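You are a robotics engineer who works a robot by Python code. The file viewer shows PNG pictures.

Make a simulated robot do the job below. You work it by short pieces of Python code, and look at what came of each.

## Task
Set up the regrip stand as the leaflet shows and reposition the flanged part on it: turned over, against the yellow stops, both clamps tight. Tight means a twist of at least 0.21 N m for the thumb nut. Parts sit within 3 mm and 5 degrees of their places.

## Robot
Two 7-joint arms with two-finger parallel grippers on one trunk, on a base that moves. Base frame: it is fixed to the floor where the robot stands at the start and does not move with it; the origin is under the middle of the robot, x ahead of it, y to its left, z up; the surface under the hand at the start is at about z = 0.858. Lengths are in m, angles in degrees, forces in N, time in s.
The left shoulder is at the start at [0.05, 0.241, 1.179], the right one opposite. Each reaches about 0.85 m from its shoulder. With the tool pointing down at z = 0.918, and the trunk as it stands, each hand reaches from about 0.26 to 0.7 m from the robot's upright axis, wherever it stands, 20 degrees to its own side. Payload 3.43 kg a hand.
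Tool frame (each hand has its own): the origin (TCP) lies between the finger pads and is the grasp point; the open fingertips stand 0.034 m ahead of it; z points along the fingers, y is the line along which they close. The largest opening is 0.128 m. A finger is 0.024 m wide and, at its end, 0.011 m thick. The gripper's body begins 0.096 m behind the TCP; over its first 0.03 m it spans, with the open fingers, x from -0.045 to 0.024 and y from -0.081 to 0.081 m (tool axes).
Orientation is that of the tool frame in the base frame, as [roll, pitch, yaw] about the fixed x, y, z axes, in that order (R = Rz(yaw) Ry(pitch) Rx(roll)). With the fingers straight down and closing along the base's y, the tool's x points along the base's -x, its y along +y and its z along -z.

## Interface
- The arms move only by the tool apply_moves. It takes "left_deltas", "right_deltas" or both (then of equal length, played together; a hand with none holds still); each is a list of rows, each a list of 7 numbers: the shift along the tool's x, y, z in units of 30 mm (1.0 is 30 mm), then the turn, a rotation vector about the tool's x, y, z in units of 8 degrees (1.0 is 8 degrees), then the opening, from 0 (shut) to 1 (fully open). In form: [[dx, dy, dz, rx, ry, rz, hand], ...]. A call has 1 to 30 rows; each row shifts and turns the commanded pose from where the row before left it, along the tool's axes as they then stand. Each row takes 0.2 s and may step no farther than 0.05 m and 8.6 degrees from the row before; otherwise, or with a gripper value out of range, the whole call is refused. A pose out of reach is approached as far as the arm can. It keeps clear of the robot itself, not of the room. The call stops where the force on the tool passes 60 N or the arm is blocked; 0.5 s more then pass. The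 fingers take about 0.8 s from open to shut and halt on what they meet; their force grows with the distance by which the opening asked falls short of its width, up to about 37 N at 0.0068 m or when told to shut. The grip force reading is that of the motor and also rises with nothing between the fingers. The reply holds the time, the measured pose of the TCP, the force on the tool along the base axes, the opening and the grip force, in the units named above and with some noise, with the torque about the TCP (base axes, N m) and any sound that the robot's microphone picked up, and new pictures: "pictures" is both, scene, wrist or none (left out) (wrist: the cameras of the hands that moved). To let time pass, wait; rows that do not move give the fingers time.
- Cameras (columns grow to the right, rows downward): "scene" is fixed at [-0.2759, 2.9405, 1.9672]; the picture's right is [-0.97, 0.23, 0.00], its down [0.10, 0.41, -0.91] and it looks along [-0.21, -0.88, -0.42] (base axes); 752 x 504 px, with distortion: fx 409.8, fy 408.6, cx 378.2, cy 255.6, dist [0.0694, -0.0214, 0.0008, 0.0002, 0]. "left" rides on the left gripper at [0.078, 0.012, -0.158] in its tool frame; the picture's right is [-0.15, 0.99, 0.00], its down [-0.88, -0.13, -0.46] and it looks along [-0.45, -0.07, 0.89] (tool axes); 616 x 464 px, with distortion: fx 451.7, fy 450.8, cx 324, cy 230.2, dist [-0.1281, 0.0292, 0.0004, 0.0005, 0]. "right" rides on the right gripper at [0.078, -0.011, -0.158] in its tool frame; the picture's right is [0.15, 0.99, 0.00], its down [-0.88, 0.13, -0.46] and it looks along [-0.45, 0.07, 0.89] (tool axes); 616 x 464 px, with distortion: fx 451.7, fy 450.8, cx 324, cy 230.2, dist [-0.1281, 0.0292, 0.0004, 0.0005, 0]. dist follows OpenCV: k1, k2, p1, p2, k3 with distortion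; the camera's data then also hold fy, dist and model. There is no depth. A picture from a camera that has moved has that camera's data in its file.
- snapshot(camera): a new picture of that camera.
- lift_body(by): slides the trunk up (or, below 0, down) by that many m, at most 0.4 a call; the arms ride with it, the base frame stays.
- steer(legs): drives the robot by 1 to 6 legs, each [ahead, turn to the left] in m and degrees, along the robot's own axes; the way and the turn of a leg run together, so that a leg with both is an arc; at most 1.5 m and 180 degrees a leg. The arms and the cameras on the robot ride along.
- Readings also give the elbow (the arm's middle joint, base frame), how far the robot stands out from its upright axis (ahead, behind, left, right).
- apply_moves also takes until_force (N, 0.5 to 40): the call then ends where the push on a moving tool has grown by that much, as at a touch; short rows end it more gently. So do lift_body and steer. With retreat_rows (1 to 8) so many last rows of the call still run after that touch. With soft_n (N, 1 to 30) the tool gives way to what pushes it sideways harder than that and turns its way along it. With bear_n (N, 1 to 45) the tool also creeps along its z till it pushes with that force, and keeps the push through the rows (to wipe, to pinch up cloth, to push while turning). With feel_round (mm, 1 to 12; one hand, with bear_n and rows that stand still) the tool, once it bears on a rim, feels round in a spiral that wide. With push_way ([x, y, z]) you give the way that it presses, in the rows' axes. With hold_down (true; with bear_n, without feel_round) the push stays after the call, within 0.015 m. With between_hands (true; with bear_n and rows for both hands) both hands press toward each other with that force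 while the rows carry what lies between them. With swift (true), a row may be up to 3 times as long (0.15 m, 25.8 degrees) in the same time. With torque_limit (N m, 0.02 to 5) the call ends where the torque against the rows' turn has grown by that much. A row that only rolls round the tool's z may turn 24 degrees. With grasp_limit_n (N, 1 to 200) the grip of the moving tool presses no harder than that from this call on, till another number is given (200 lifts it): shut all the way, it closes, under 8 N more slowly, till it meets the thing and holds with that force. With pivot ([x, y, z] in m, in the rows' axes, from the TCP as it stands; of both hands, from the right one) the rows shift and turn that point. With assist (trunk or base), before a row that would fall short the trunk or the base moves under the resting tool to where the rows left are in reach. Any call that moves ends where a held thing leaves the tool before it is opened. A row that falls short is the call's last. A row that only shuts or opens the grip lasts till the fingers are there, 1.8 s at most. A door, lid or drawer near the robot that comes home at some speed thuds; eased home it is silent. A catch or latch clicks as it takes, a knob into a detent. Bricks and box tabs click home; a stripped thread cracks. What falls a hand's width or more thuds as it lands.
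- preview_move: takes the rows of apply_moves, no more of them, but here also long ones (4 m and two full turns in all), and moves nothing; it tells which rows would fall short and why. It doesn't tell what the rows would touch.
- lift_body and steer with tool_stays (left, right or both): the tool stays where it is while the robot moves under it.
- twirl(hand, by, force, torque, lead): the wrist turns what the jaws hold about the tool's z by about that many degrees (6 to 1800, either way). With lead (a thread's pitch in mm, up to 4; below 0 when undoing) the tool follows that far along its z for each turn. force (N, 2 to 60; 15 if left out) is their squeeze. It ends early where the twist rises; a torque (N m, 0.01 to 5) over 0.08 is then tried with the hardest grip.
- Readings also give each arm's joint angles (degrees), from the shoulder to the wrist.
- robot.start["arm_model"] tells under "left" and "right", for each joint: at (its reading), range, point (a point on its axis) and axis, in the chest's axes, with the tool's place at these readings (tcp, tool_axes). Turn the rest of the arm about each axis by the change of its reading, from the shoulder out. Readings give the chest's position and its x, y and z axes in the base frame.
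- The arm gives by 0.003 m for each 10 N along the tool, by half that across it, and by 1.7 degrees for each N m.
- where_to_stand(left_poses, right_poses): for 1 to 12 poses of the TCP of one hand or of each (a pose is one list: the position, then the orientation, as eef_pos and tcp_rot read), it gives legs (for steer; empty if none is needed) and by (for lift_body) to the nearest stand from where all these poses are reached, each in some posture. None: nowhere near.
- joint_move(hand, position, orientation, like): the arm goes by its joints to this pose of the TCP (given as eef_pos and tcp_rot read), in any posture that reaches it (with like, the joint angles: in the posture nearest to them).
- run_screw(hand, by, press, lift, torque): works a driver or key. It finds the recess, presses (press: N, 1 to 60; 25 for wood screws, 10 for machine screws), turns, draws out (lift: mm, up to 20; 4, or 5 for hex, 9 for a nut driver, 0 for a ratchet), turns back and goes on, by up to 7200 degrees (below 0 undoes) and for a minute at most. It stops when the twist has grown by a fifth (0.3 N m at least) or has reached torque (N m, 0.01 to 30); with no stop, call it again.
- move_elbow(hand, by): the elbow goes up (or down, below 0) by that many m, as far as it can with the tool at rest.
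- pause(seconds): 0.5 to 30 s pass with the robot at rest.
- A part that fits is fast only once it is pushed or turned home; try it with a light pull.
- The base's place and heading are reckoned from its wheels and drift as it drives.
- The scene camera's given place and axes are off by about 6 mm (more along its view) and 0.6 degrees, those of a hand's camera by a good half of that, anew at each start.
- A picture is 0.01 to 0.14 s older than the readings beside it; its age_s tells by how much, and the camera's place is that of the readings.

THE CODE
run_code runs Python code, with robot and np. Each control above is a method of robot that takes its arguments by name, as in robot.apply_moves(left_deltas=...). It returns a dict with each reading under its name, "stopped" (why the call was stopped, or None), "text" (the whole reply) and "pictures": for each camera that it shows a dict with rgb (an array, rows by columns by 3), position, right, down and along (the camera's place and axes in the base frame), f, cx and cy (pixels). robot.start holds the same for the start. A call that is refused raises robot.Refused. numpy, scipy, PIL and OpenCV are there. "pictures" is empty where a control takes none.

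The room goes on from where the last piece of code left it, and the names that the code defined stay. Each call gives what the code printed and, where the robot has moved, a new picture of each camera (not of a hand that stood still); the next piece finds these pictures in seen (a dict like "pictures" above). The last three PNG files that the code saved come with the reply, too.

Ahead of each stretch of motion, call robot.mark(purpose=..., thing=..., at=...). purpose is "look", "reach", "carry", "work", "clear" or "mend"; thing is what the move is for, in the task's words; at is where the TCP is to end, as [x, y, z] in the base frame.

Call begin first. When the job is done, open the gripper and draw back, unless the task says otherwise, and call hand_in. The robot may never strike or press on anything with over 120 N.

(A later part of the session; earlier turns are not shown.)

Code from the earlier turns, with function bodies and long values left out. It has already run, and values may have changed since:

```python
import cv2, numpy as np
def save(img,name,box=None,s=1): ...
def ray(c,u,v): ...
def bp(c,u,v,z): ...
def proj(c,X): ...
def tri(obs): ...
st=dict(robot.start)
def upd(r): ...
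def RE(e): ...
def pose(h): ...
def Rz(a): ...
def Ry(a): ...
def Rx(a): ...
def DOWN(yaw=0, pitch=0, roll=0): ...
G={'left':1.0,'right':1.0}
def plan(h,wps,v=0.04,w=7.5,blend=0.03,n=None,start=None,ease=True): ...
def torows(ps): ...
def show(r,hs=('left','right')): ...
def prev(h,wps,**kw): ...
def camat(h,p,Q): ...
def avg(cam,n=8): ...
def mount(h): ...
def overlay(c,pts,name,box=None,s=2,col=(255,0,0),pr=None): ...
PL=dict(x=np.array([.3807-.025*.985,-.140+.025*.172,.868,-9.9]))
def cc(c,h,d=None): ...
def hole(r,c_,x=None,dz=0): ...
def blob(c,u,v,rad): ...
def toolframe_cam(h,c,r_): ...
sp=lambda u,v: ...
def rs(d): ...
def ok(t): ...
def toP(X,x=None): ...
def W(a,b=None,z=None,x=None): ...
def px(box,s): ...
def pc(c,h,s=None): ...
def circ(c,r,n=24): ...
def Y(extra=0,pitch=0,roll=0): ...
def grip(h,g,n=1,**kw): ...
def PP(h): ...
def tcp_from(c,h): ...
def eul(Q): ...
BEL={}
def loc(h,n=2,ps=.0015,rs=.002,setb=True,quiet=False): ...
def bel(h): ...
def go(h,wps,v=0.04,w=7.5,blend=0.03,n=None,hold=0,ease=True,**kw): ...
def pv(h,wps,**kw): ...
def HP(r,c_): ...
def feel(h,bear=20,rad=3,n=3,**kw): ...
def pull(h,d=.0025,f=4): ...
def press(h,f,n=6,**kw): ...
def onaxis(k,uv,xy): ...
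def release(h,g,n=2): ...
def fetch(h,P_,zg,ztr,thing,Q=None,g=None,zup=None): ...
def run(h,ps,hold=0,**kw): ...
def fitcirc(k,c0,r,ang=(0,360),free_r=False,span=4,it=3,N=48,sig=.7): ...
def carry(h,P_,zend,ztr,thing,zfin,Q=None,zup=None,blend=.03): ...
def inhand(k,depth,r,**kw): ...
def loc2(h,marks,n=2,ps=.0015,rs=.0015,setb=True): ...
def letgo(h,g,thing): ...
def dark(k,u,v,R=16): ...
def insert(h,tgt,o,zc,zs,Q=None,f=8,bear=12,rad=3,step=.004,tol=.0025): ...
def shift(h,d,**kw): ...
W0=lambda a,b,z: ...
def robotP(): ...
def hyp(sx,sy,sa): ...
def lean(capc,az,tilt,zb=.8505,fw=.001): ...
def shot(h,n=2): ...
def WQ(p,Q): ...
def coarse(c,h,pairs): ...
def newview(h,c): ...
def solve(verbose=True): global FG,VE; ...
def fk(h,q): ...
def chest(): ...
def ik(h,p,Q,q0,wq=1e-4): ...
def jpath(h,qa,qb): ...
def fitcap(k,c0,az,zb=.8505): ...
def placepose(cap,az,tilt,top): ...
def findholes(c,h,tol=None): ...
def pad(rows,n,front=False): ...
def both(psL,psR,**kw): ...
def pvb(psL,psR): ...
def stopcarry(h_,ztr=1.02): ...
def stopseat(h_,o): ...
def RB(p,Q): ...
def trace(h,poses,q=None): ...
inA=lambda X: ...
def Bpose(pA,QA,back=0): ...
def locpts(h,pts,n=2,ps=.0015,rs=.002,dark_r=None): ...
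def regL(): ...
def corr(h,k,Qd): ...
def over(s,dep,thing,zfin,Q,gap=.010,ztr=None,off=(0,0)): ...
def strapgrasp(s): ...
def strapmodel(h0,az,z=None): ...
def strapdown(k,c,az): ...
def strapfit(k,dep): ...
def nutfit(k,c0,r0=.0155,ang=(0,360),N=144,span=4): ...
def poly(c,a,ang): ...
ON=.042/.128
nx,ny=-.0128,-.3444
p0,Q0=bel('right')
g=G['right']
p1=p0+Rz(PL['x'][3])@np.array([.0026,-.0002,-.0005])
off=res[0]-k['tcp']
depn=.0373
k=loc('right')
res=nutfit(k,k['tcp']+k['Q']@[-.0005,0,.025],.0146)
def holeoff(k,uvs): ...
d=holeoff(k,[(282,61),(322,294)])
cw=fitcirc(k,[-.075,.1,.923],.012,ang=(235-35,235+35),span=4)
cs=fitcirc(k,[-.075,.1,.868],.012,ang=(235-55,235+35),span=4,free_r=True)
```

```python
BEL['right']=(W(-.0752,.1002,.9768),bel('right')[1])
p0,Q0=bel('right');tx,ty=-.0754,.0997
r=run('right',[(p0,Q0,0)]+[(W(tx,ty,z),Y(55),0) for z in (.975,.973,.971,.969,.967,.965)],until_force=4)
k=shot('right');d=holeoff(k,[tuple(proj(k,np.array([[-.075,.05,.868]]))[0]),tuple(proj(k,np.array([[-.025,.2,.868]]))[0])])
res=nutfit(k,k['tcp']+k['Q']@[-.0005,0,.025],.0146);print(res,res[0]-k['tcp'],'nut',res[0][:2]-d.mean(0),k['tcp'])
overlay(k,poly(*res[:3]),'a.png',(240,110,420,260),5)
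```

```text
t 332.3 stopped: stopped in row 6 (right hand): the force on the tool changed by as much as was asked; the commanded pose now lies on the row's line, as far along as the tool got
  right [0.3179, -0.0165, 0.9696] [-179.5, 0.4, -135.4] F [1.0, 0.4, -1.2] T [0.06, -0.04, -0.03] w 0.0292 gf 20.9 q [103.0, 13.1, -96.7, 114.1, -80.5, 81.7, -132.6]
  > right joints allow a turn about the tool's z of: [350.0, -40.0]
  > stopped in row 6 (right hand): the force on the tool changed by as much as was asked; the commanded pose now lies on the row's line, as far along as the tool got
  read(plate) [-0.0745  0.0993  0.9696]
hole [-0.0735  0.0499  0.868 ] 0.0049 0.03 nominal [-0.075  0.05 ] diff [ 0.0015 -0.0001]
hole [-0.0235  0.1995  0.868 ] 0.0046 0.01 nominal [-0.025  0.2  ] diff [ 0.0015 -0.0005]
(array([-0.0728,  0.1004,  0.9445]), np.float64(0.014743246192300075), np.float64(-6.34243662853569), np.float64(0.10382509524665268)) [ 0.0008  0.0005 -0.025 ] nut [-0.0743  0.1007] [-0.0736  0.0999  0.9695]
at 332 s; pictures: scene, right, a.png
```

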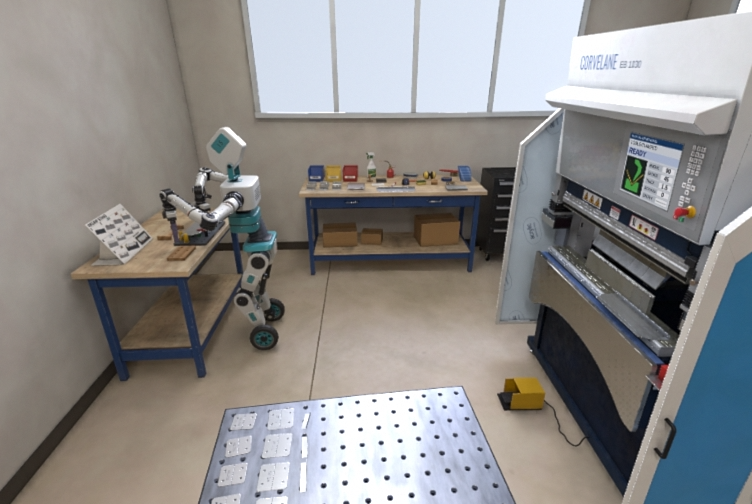

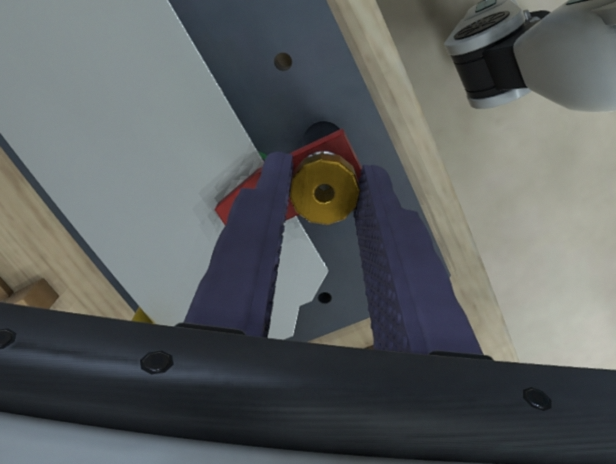

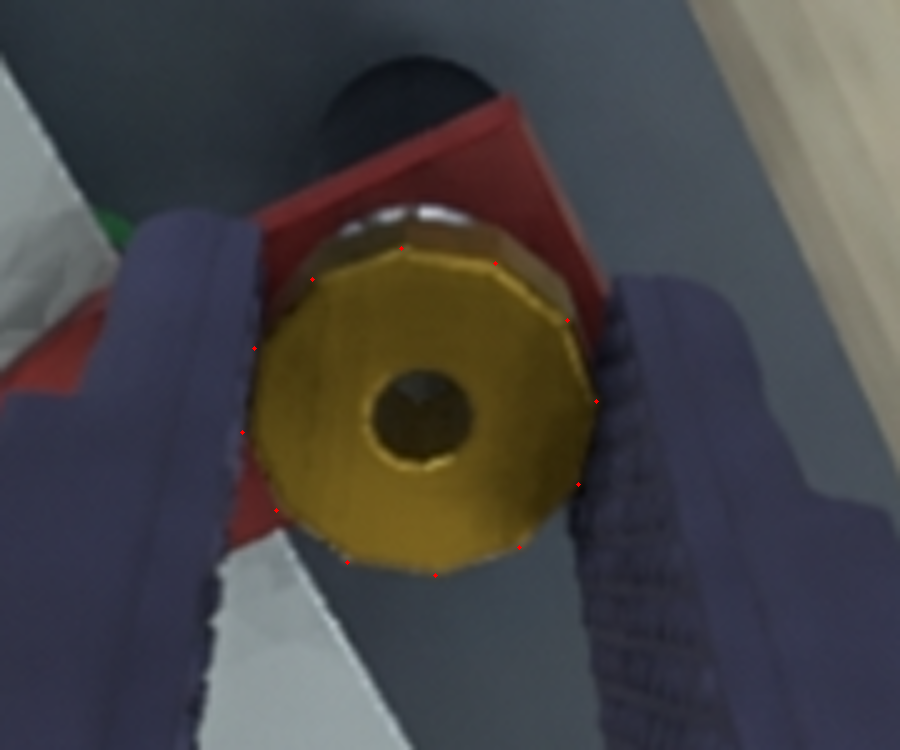

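```python
robot.mark(purpose='work',thing='thumb nut',at=W(-.075,.1,.9615).tolist())
rows=[[0,0,0,0,0,1.5,0]]+[[0,0,0,0,0,2.9,0]]*13+[[0,0,0,0,0,1.5,0]]
r=upd(robot.apply_moves(right_deltas=rows,bear_n=4,torque_limit=.15));BEL.pop('right',None);show(r,('right',));print(PP('right'));print(r['text'])
k=loc('right');res=nutfit(k,k['tcp']+k['Q']@[-.0005,0,.025],.0146);print(res,res[0]-k['tcp'])
overlay(k,poly(*res[:3]),'a.png',(240,110,420,260),5)
```

```text
t 336.2 stopped: None
  right [0.3181, -0.0159, 0.9629] [-179.7, 0.2, -101.2] F [3.1, 2.6, 3.3] T [0.05, 0.01, 0.0] w 0.0292 gf 21.2 q [137.8, -2.6, -128.3, 114.0, -46.0, 45.0, 173.8]
  > right joints allow a turn about the tool's z of: [20.0, -360.0]
[-0.0745  0.0999  0.9629]
t: 336.2
left_eef_pos: [0.4034, 0.3938, 1.0601]
left_tcp_rot: [-179.9, 0.2, -166.9]
left_force: [0.0, -0.5, -0.1]
left_ft_torque: [0.04, 0.01, 0.0]
left_grip_width: 0.1276
left_finger_force: 0.1
left_joint angles: [60.3, 80.9, -35.1, 112.9, 96.0, -114.9, 51.8]
left_elbow: [0.18, 0.5475, 1.1619]
right_eef_pos: [0.3181, -0.0159, 0.9629]
right_tcp_rot: [-179.7, 0.2, -101.2]
right_force: [3.1, 2.6, 3.3]
right_ft_torque: [0.05, 0.01, 0.0]
right_grip_width: 0.0292
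right_finger_force: 21.2
right_joint angles: [137.8, -2.6, -128.3, 114.0, -46.0, 45.0, 173.8]
right_elbow: [0.2354, -0.2222, 1.3994]
right joints allow a turn about the tool's z of: [20.0, -360.0]
trunk travel left (down, up): [-0.352, 0.049]
robot x, y, heading: [-0.0061, 0.0229, -7.7]
stands out: [0.401, 0.28, 0.61, 0.3]
chest position: [-0.0011, 0.0211, 1.1812]
chest axes: [[0.9914, -0.131, -0.0005], [0.131, 0.9914, 0.0001], [0.0005, -0.0002, 1.0]]
right holes 1 e [0. 0. 0. 0. 0. 0.] 
  tcp(plate) [-0.0727  0.1015  0.9642] [-179.65    0.19  -91.  ] cam-read [-0.0727  0.1015  0.9642] bel None
(array([-0.0731,  0.1025,  0.9392]), np.float64(0.014168111818407502), np.float64(-1.0316739890526598), np.float64(0.2176413225542023)) [-0.0004  0.001  -0.025 ]
at 336 s; pictures: scene, right, a.png
```

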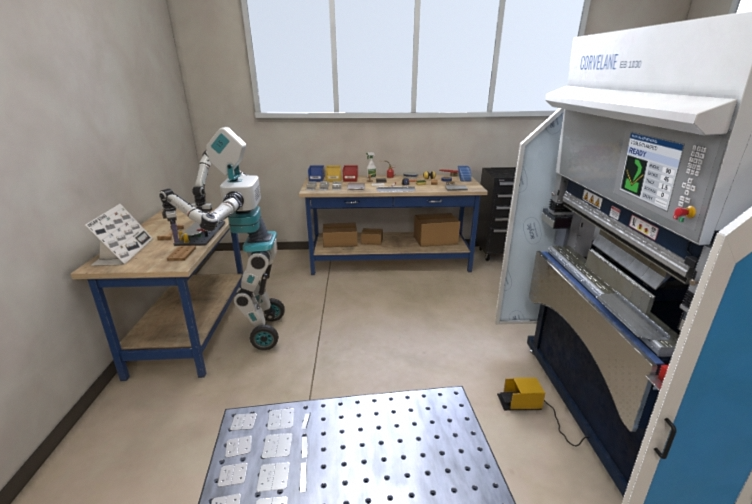

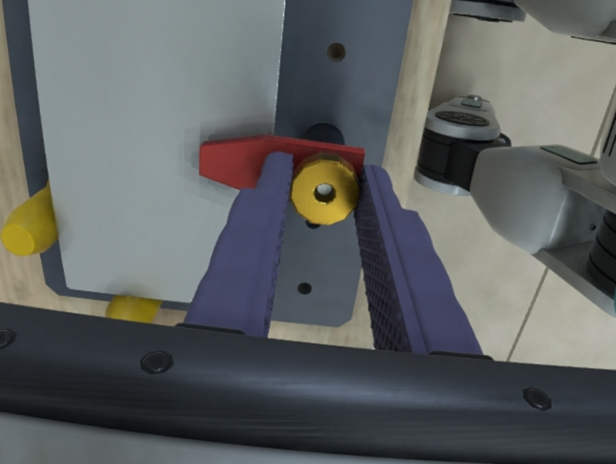

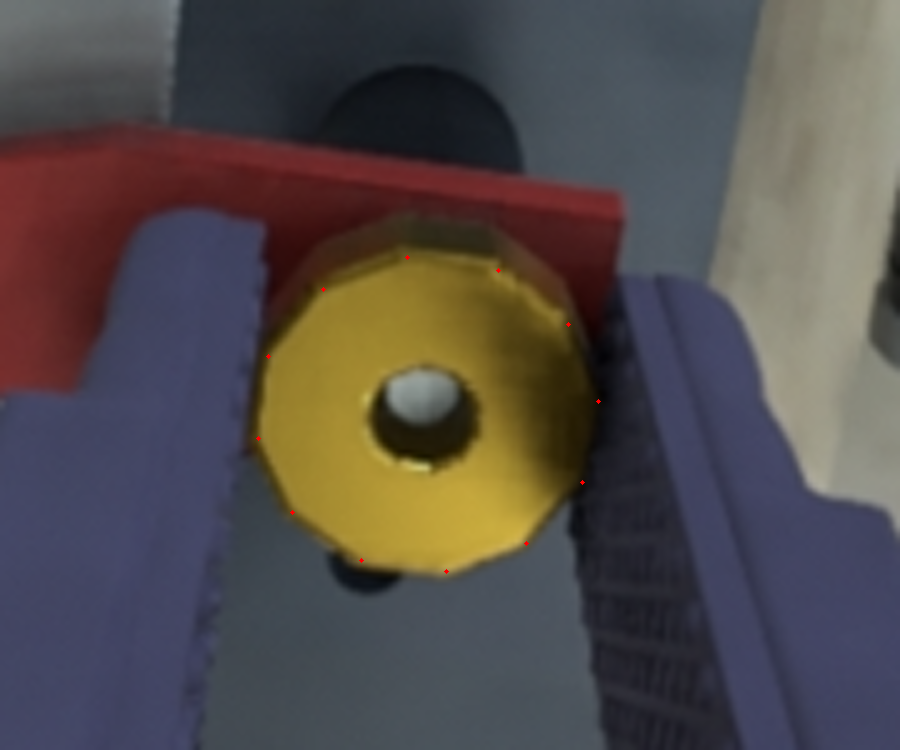

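```python
go_=.038/.128
rows=[[0,0,0,0,0,0,go_]]+[[0,0,0,0,0,-1.25,go_]]+[[0,0,0,0,0,-35/12,go_]]*12+[[0,0,0,0,0,-1.25,go_]]
r=upd(robot.apply_moves(right_deltas=rows,grasp_limit_n=200));G['right']=go_;show(r,('right',));print(PP('right'))
k=loc('right');res=nutfit(k,[-.075,.1,k['tcp'][2]-.025],.0146);print(res,res[0]-k['tcp'])
overlay(k,poly(*res[:3]),'a.png',(240,110,420,260),5)
```

```text
t 340.3 stopped: None
  right [0.3164, -0.0171, 0.9629] [-179.8, 0.2, -160.9] F [0.1, -0.2, 0.6] T [0.01, 0.0, 0.01] w 0.0383 gf 0.1 q [104.1, 12.7, -99.4, 114.1, -80.0, 78.9, -107.4]
  > right joints allow a turn about the tool's z of: [320.0, -60.0]
[-0.0759  0.0985  0.9629]
right holes 2 e [0. 0. 0. 0. 0. 0.] 
  tcp(plate) [-0.0736  0.099   0.9626] [-179.87    0.11 -150.72] cam-read [-0.0736  0.099   0.9626] bel [-0.0727  0.1015  0.9642]
(array([-0.0731,  0.1007,  0.9376]), np.float64(0.014547169690852216), np.float64(10.631471010873245), np.float64(0.7088339416486678)) [ 0.0004  0.0017 -0.025 ]
at 340 s; pictures: scene, right, a.png
```

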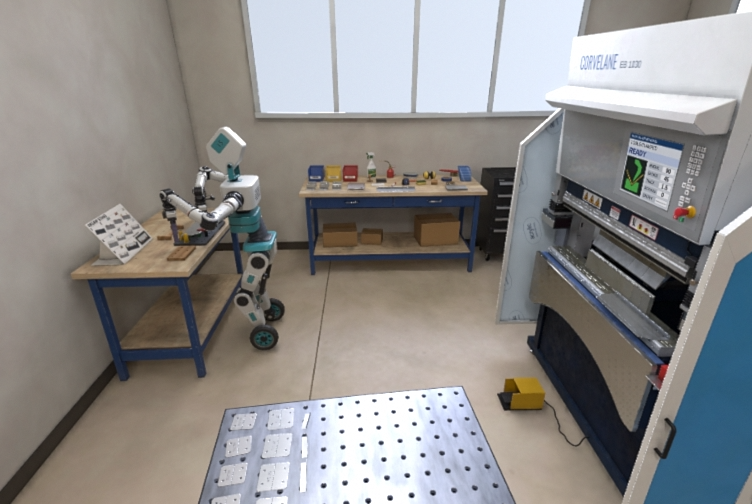

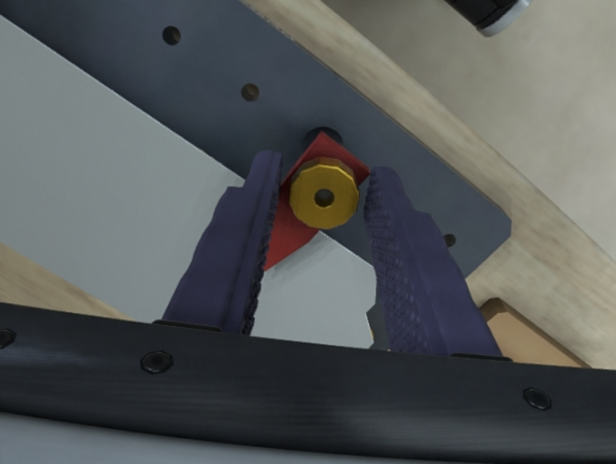

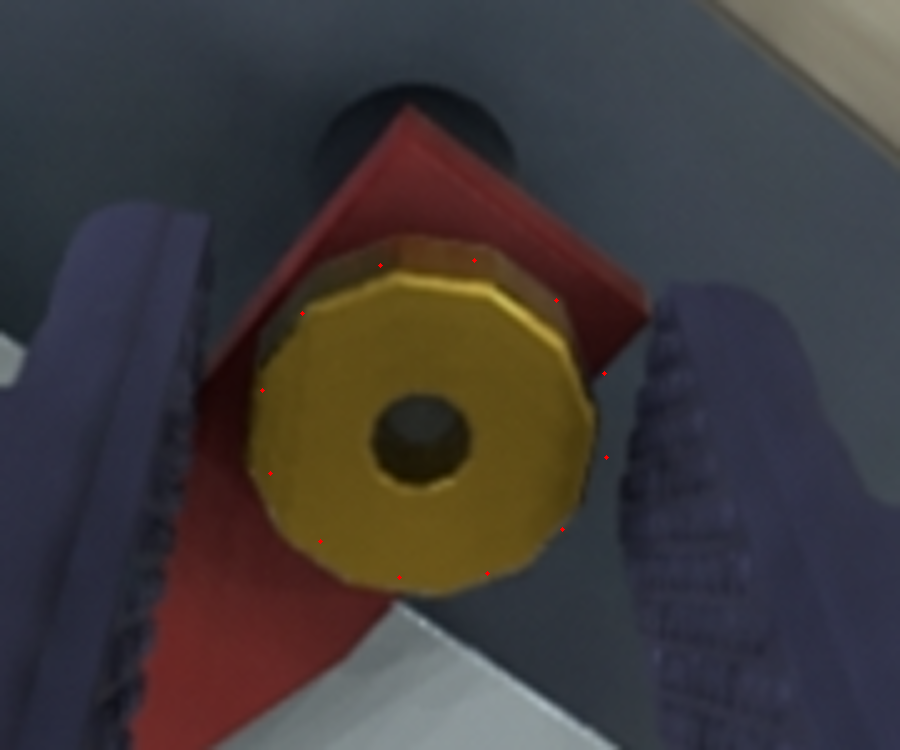

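```python
def nutoff(k,dep=.025,uv=(324,196)):
    c0=np.array(bp(k,uv[0],uv[1],k['tcp'][2]-dep)).ravel()
    ci,ri,e,n=fitcirc(k,c0,.0042,span=6);res=nutfit(k,ci,.0146)
    o=k['Q'].T@(res[0]-k['tcp']);print('nut',res,'tool offset',o,'hole',k['Q'].T@(ci-k['tcp']));return res,o
res,o=nutoff(k,uv=(324,197.5))
overlay(k,poly(*res[:3]),'a.png',(240,110,420,260),5)
```

```text
nut (array([-0.0711,  0.1006,  0.9376]), np.float64(0.014766325730740977), np.float64(-0.8206190418193362), np.float64(0.08816736402572807)) tool offset [-0.0029  0.0002  0.025 ] hole [-0.0028  0.0003  0.025 ]
at 340 s; pictures: a.png
```

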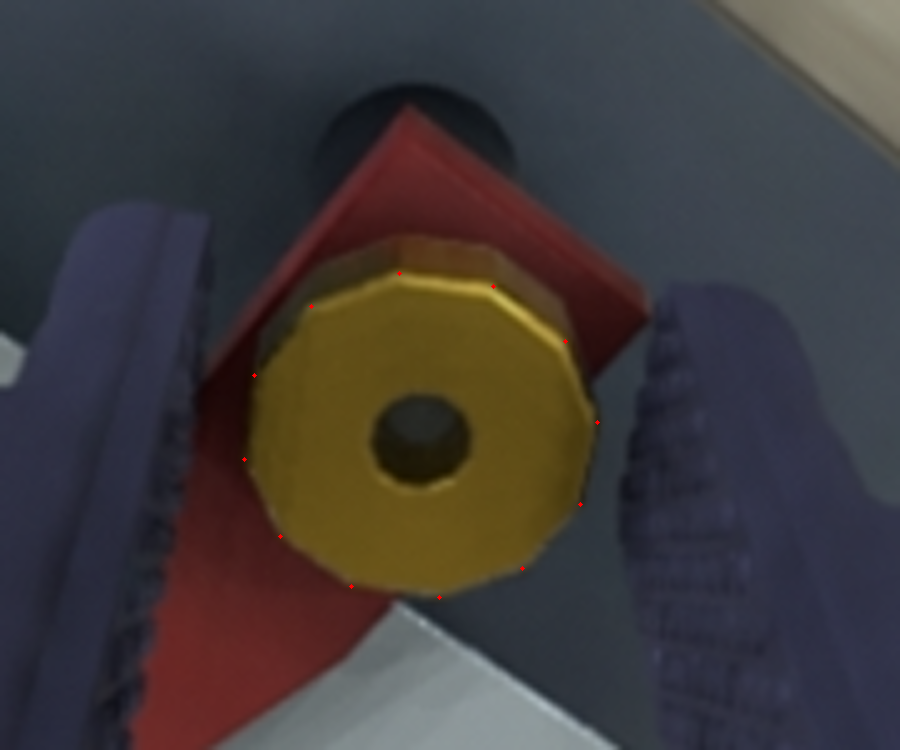

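```python
r=upd(robot.apply_moves(right_deltas=[[-.0024/.03,.0002/.03,0,0,0,0,go_],[0,0,0,0,0,0,go_]]))
k=shot('right');res,o=nutoff(k,uv=(324,193))
if abs(o[0])<.0013:
    r=upd(robot.twirl(hand='right',by=720,force=20,torque=.32,lead=1.25));BEL.pop('right',None);print(r['text']);print(PP('right'))
    k=loc('right')
save(k['rgb'],'a.png',(200,90,450,300),4)
```

```text
nut (array([-0.072 ,  0.101 ,  0.9373]), np.float64(0.014738099823631823), np.float64(-0.5560263524079705), np.float64(0.08316020802404903)) tool offset [-0.0003  0.0003  0.025 ] hole [-0.      0.0003  0.025 ]
t: 379.1
left_eef_pos: [0.4031, 0.394, 1.0604]
left_tcp_rot: [-179.8, 0.3, -166.8]
left_force: [-0.9, -0.1, 0.7]
left_mean force: [0.02, 0.08, -0.2]
left_ft_torque: [0.02, -0.05, -0.04]
left_grip_width: 0.1276
left_finger_force: 0.0
left_joint angles: [60.2, 81.0, -35.1, 113.0, 96.0, -114.7, 51.7]
left_elbow: [0.178, 0.5492, 1.1658]
right_eef_pos: [0.3183, -0.0167, 0.9606]
right_tcp_rot: [179.9, 0.0, 19.6]
right_force: [0.1, 0.2, 1.2]
right_mean force: [-0.23, -0.08, -0.14]
right_ft_torque: [0.0, -0.03, 0.01]
right_grip_width: 0.0434
right_finger_force: 0.1
right_joint angles: [115.4, 9.6, -109.8, 113.7, -71.6, 67.2, 68.8]
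right_elbow: [0.2932, -0.2934, 1.3034]
trunk travel left (down, up): [-0.353, 0.048]
robot x, y, heading: [-0.0061, 0.0229, -7.7]
stands out: [0.409, 0.28, 0.61, 0.338]
chest position: [-0.0019, 0.0218, 1.1826]
chest axes: [[0.9914, -0.131, 0.0], [0.131, 0.9914, 0.0], [0.0, 0.0, 1.0]]
fingers rolled: 573.0
strokes: 5
stopped: the twist at the wrist rose to the torque asked for
[-0.0741  0.0992  0.9606]
right holes 3 e [ 0.0011  0.0011  0.0008 -0.0005  0.0006 -0.0002] 
  tcp(plate) [-0.075   0.1     0.9609] [179.87   0.03  29.77] cam-read [-0.0746  0.1019  0.961 ] bel None
at 379 s; pictures: scene, right, a.png
```

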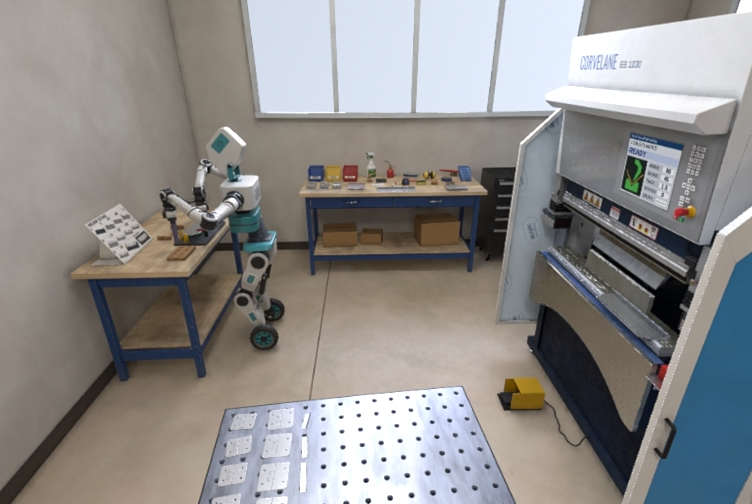

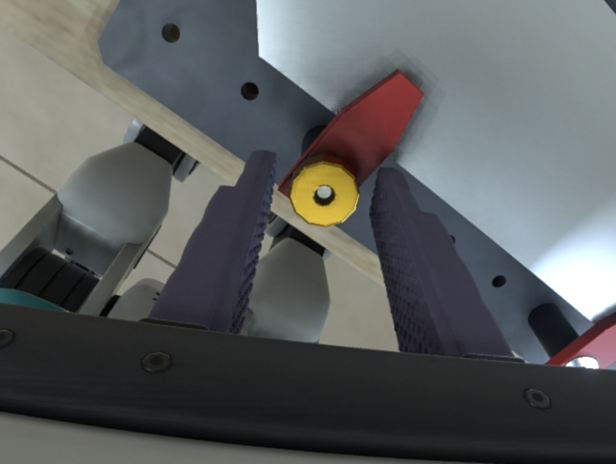

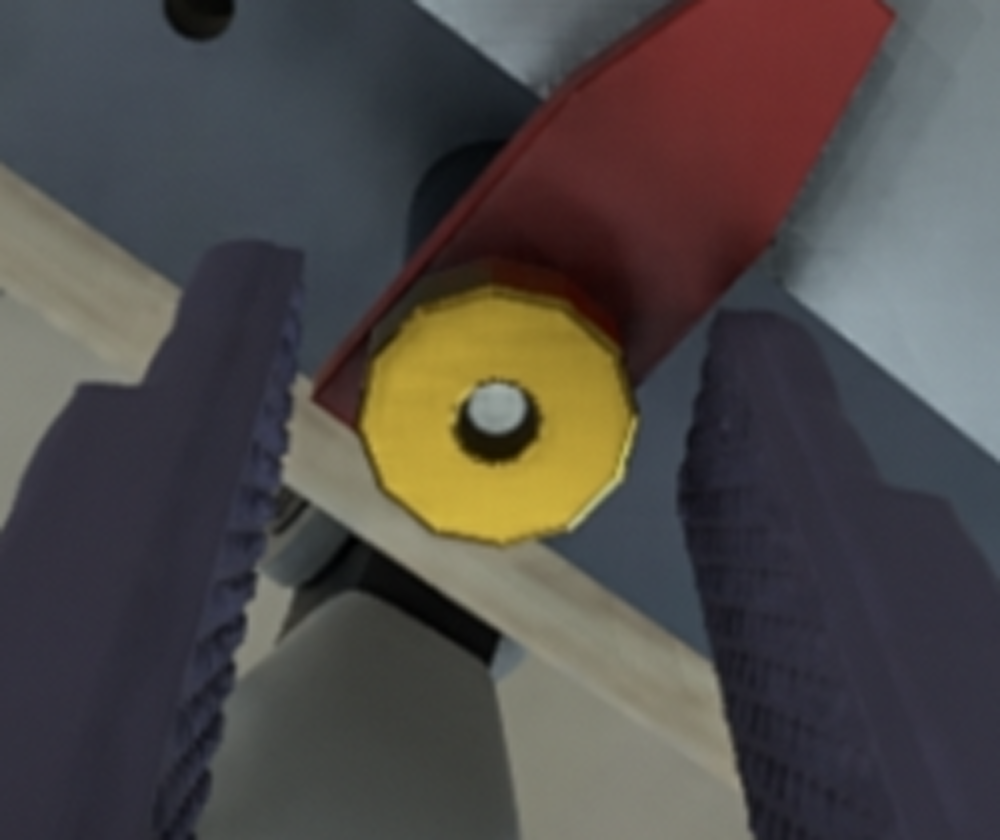

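```python
for uv in ((399,70),(424,93),(278.5,190)):
    p_=np.array(bp(k,uv[0],uv[1],.922)).ravel();print(p_)
a=(np.array(bp(k,399,70,.922)).ravel()+np.array(bp(k,424,93,.922)).ravel())/2
print('strap yaw',np.degrees(np.arctan2(a[1]-.1,a[0]+.075)),a)
res,o=nutoff(k,uv=(324,194))
out=np.array([[-.016,-.014],[-.016,.014],[.0585,.006],[.0585,-.006],[.03,.014],[.03,-.014]])
overlay(k,[[x-.075,y+.1,.922] for x,y in out],'a.png',(240,40,460,240),5,col=(0,255,0))
```

```text
[-0.0175  0.1056  0.922 ]
[-0.0178  0.091   0.922 ]
[-0.0916  0.1132  0.922 ]
strap yaw -1.7236674893056187 [-0.0176  0.0983  0.922 ]
nut (array([-0.0764,  0.0991,  0.9359]), np.float64(0.013835477281643756), np.float64(-4.768639338613951), np.float64(0.12226953194275844)) tool offset [-0.0017  0.0001  0.025 ] hole [-0.0024 -0.0001  0.025 ]
at 379 s; pictures: a.png
```

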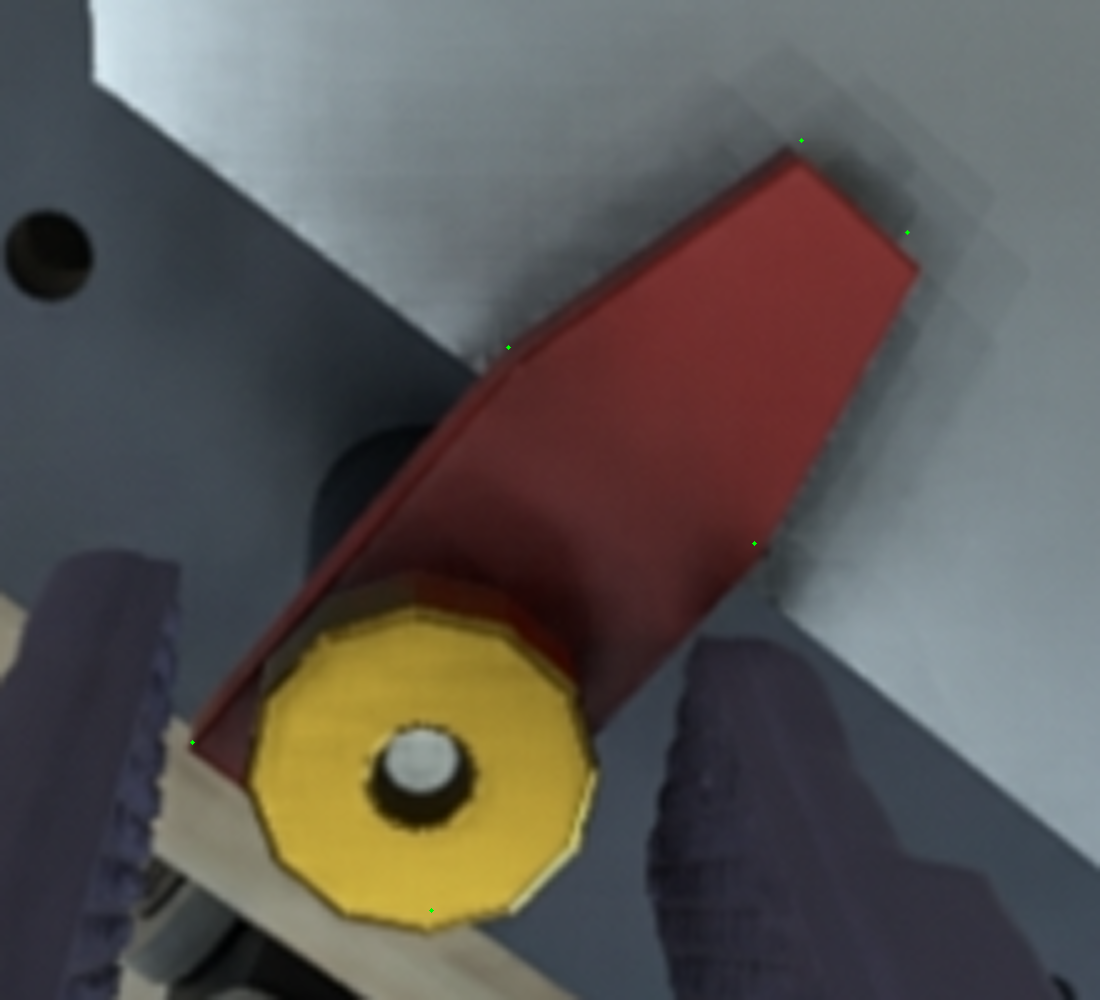

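```python
G['right']=st['right_grip_width']/.128
p0,Q0=bel('right');nx,ny=.0248,-.4003;t=W(nx,ny,0.912)
robot.mark(purpose='reach',thing='thumb nut',at=W(nx,ny,0.895).tolist())
r=go('right',[(np.r_[p0[:2],1.005],None,None),(np.r_[t[:2],1.0],Y(-13.7),ON),(t,None,None)],blend=.04,hold=1)
k=shot('right');print(k['tcp'])
c0=np.array([nx,ny,.871]);uv=proj(k,np.array([c0]))[0];print(uv)
res,o=nutoff(k,dep=k['tcp'][2]-.871,uv=uv)
overlay(k,poly(*res[:3]),'a.png',(240,90,420,240),5)
```

```text
t 384.1 stopped: None
  right [0.3251, -0.524, 0.9125] [179.9, -0.1, 155.9] F [1.0, -0.1, 0.6] T [-0.01, -0.01, 0.01] w 0.0426 gf 0.1 q [102.6, 83.6, -110.2, 97.2, -89.5, 82.3, -150.1]
  > right joints allow a turn about the tool's z of: [320.0, -20.0]
  read(plate) [ 0.0212 -0.3991  0.9125]
[ 0.0221 -0.3995  0.9118]
[322.5544 184.1388]
nut (array([ 0.0255, -0.4006,  0.871 ]), np.float64(0.014557385268295088), np.float64(-13.952397630203485), np.float64(0.09396372693415683)) tool offset [-0.0036 -0.0002  0.0408] hole [-0.0037 -0.0002  0.0408]
at 384 s; pictures: scene, right, a.png
```

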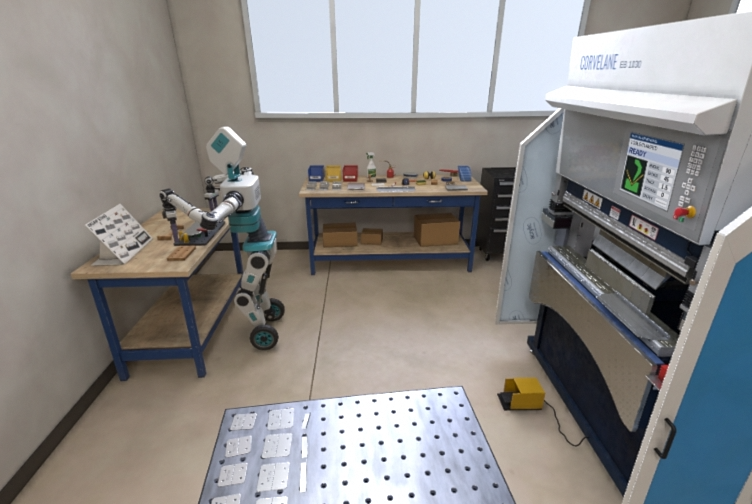

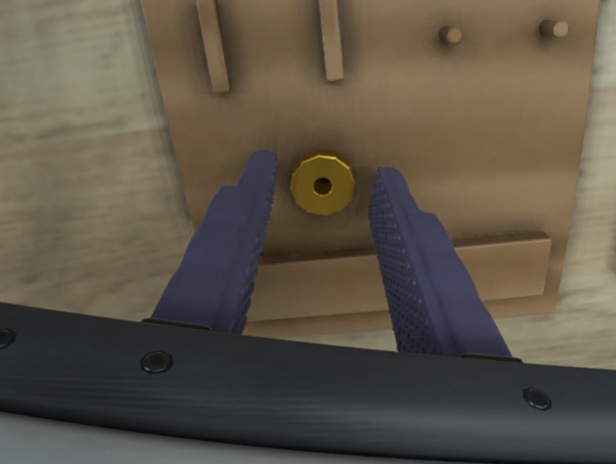

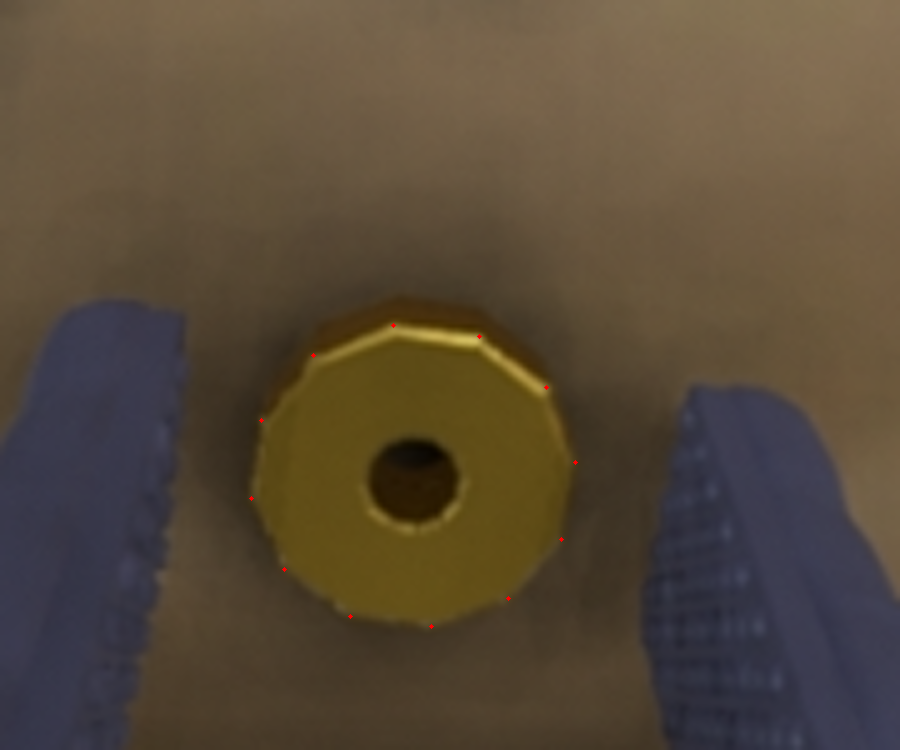

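```python
p0,Q0=bel('right');g=G['right']
dd=Rz(PL['x'][3])@np.array([.0012,-.0004,0])
r=run('right',[(p0,Q0,g)]+[(np.r_[(p0+dd)[:2],z],Q0,g) for z in (.904,.898,.895,.895)])
k=shot('right');uv=proj(k,np.array([[.0255,-.4006,.871]]))[0];res,o=nutoff(k,dep=k['tcp'][2]-.871,uv=uv);print(k['tcp'])
if abs(o[0])>.001:
    r=upd(robot.apply_moves(right_deltas=[[o[0]*.9/.03,o[1]/.03,0,0,0,0,g],[0,0,0,0,0,0,g]]));BEL.pop('right',None)
    k=shot('right');res,o=nutoff(k,dep=k['tcp'][2]-.871,uv=(324,192));print(k['tcp'])
if abs(o[0])<.0012:
    r=grip('right',0,grasp_limit_n=25)
    k=shot('right');res,o=nutoff(k,dep=k['tcp'][2]-.871,uv=(324,192));print(k['tcp'])
overlay(k,poly(*res[:3]),'a.png',(240,110,420,260),5)
```

```text
t 385.0 stopped: None
  right [0.3269, -0.5253, 0.8938] [179.9, -0.1, 155.7] F [-0.2, 0.1, -0.6] T [-0.02, -0.01, 0.0] w 0.0426 gf 0.0 q [100.5, 83.0, -111.1, 96.3, -89.9, 79.3, -150.3]
  > right joints allow a turn about the tool's z of: [320.0, -20.0]
  read(plate) [ 0.0232 -0.4001  0.8938]
nut (array([ 0.0272, -0.4013,  0.871 ]), np.float64(0.014620857673199528), np.float64(-13.681790493905188), np.float64(0.07481090906994672)) tool offset [-0.0026  0.0009  0.0245] hole [-0.0027  0.0009  0.0245]
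[ 0.0246 -0.4015  0.8955]
nut (array([ 0.0258, -0.4003,  0.871 ]), np.float64(0.014492238421665983), np.float64(-14.240018993881794), np.float64(0.09260449851940765)) tool offset [ 0.001  -0.0008  0.0241] hole [ 0.001  -0.0009  0.0241]
[ 0.027  -0.3998  0.8951]
t 386.9 stopped: None
  right [0.3296, -0.5261, 0.8965] [-180.0, -0.1, 155.8] F [-1.1, 0.8, 0.0] T [0.0, 0.01, 0.0] w 0.0273 gf 18.8 q [100.4, 82.5, -110.9, 95.7, -89.6, 79.4, -150.3]
  > right joints allow a turn about the tool's z of: [320.0, -20.0]
nut (array([ 0.0261, -0.3997,  0.871 ]), np.float64(0.01449591420128952), np.float64(-3.9203486897170663), np.float64(0.10649028855439208)) tool offset [ 0.0008 -0.      0.0241] hole [ 0.0008 -0.0001  0.0241]
[ 0.0269 -0.3998  0.8951]
at 387 s; pictures: scene, right, a.png
```

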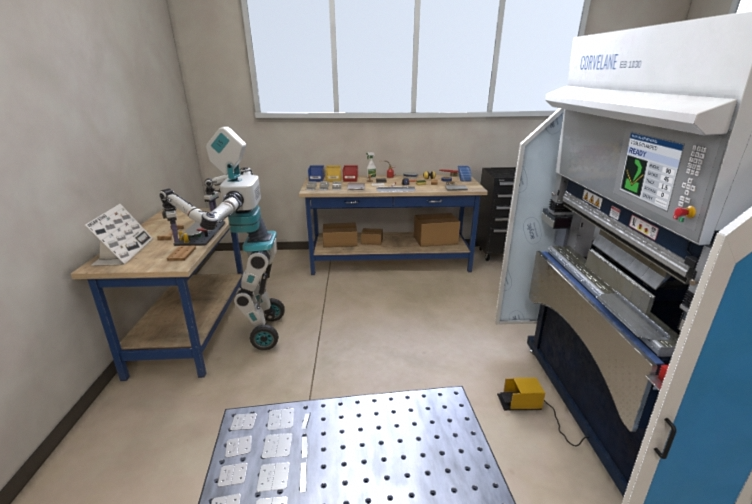

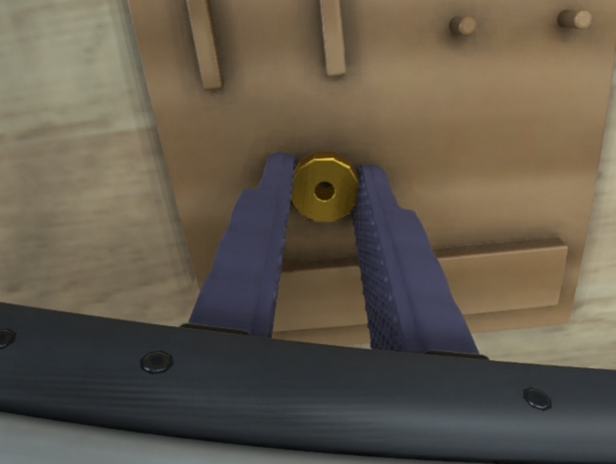

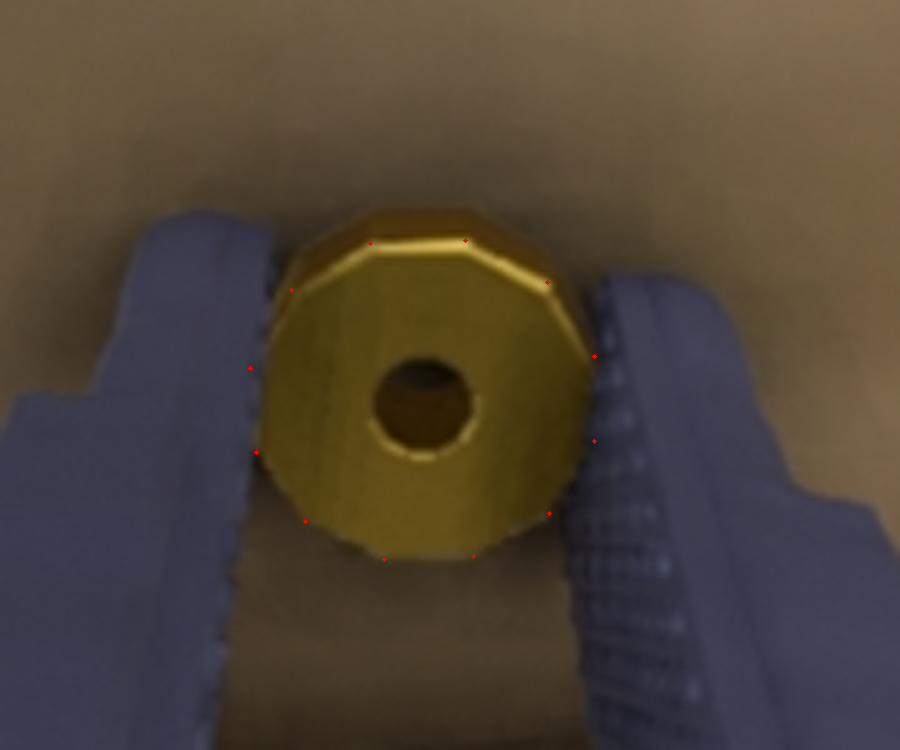

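```python
depn=.0373;on=o.copy()
BEL.pop('right',None)
oo=Rz(-PL['x'][3])@Y(30)@np.r_[on[:2],0];print(oo)
r=over('R',depn,'thumb nut',.9615,Y(30),gap=.006,ztr=1.005,off=oo[:2])
k=loc('right');res,o=nutoff(k,dep=.0245,uv=(324,190));print(k['tcp'])
overlay(k,poly(*res[:3])+circ([-.075,-.1,.935],.0032),'a.png',(240,110,420,260),5)
```

```text
[-0.0007 -0.0004  0.    ]
t 390.6 stopped: None
  right [0.2827, -0.2128, 0.9779] [-179.8, 0.0, -160.1] F [0.0, 0.1, -1.7] T [-0.02, 0.02, -0.01] w 0.0273 gf 22.1 q [107.4, 55.0, -101.4, 135.4, -81.0, 85.1, -128.4]
  > right joints allow a turn about the tool's z of: [300.0, -40.0]
  read(plate) [-0.0749 -0.1001  0.9779]
right holes 5 e [ 0.0007 -0.0002  0.0008 -0.0002  0.0009  0.0001] 
  tcp(plate) [-0.075  -0.0991  0.9771] [-179.98   -0.08 -150.04] cam-read [-0.0746 -0.0999  0.978 ] bel [-0.0743 -0.0996  0.9783]
nut (array([-0.0755, -0.0996,  0.9526]), np.float64(0.014474966256159336), np.float64(11.204701661502202), np.float64(0.20545873703288128)) tool offset [ 0.0007 -0.0001  0.0245] hole [ 0.0007 -0.0001  0.0245]
[-0.075  -0.0991  0.9771]
at 391 s; pictures: scene, right, a.png
```

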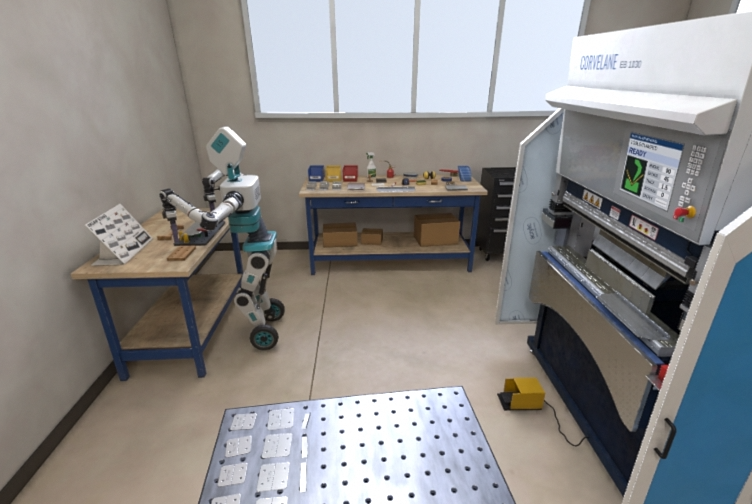

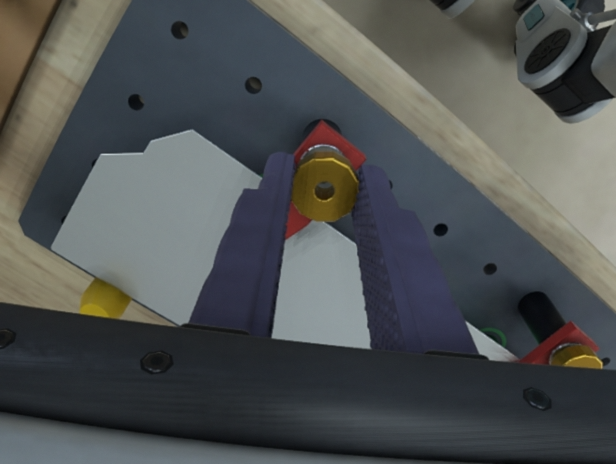

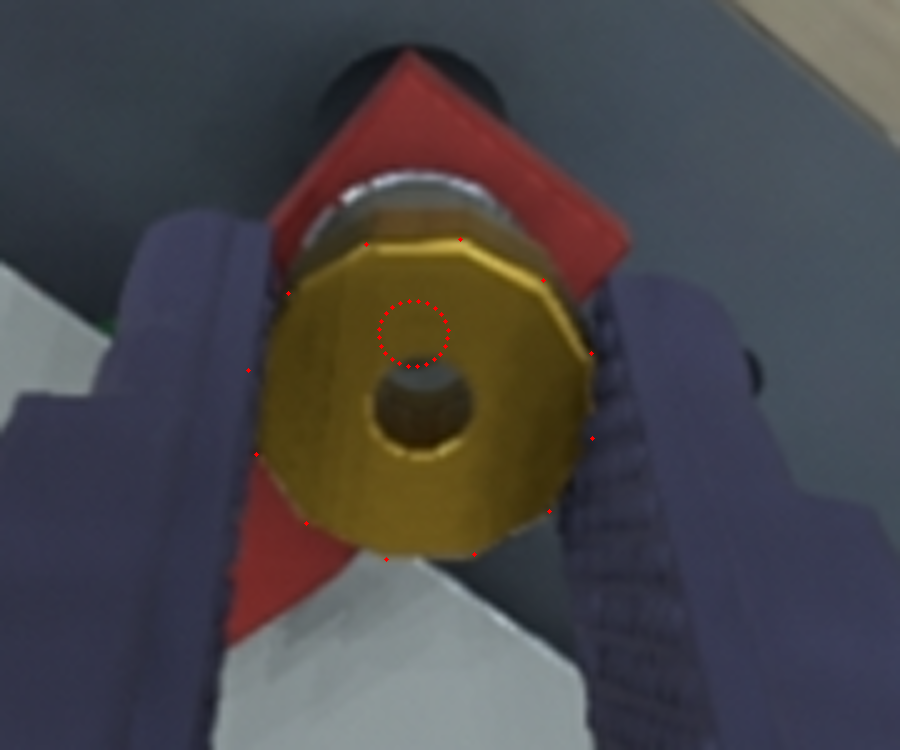

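```python
p0,Q0=bel('right');tx,ty=-.0746,-.0995
r=run('right',[(p0,Q0,0)]+[(W(tx,ty,z),Y(30),0) for z in (.975,.973,.971,.969,.967,.965)],until_force=4)
k=loc('right');res,o=nutoff(k,dep=.0245,uv=(324,190));print(k['tcp'])
overlay(k,poly(*res[:3]),'a.png',(240,110,420,260),5)
if k['tcp'][2]<.9712 and np.hypot(res[0][0]+.075,res[0][1]+.1)<.0012:
    robot.mark(purpose='work',thing='thumb nut',at=W(-.075,-.1,.961).tolist())
    rows=[[0,0,0,0,0,1.25,0]]+[[0,0,0,0,0,2.75,0]]*10+[[0,0,0,0,0,1.25,0]]
    r=upd(robot.apply_moves(right_deltas=rows,bear_n=4,torque_limit=.15,pivot=[.0005,0,0]));BEL.pop('right',None);show(r,('right',));print(PP('right'))
    k=loc('right');res,o=nutoff(k,dep=.0245,uv=(324,190));print(k['tcp'])
    overlay(k,poly(*res[:3]),'b.png',(240,110,420,260),5)
```

```text
t 392.0 stopped: None
  right [0.2845, -0.2119, 0.9655] [-179.8, 0.0, -160.1] F [0.2, 0.8, 0.9] T [0.05, -0.01, 0.01] w 0.0274 gf 22.5 q [105.7, 55.0, -102.5, 135.4, -83.4, 84.1, -128.2]
  > right joints allow a turn about the tool's z of: [300.0, -40.0]
  read(plate) [-0.0733 -0.0989  0.9655]
right holes 5 e [ 0.001  -0.0011  0.0012  0.0004  0.0006  0.0002] 
  tcp(plate) [-0.074  -0.0991  0.9653] [-179.93    0.06 -150.07] cam-read [-0.0728 -0.0997  0.9669] bel [-0.0746 -0.0995  0.965 ]
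nut (array([-0.0743, -0.0996,  0.9408]), np.float64(0.014579391829871741), np.float64(10.309337484097178), np.float64(0.14145546135398493)) tool offset [ 0.0006 -0.0002  0.0245] hole [ 0.0007 -0.      0.0245]
[-0.074  -0.0991  0.9653]
t 395.1 stopped: None
  right [0.2821, -0.2119, 0.964] [-179.8, -0.1, -40.0] F [-0.9, 3.9, 2.7] T [-0.03, 0.04, 0.05] w 0.0272 gf 22.0 q [102.3, 55.7, -99.0, 135.9, -84.4, 85.7, 112.0]
  > right joints allow a turn about the tool's z of: [60.0, -280.0]
[-0.0757 -0.0993  0.964 ]
right holes 4 e [ 0.0016  0.0014  0.0006 -0.0006  0.0012 -0.0011] 
  tcp(plate) [-0.0763 -0.0995  0.9646] [-179.84   -0.08  -29.95] cam-read [-0.0741 -0.0984  0.9644] bel None
nut (array([-0.0758, -0.0997,  0.9401]), np.float64(0.01366659889958734), np.float64(7.881288665103732), np.float64(0.08288783468429414)) tool offset [ 0.0005 -0.      0.0245] hole [0.0002 0.0004 0.0245]
[-0.0763 -0.0995  0.9646]
at 395 s; pictures: scene, right, a.png, b.png
```

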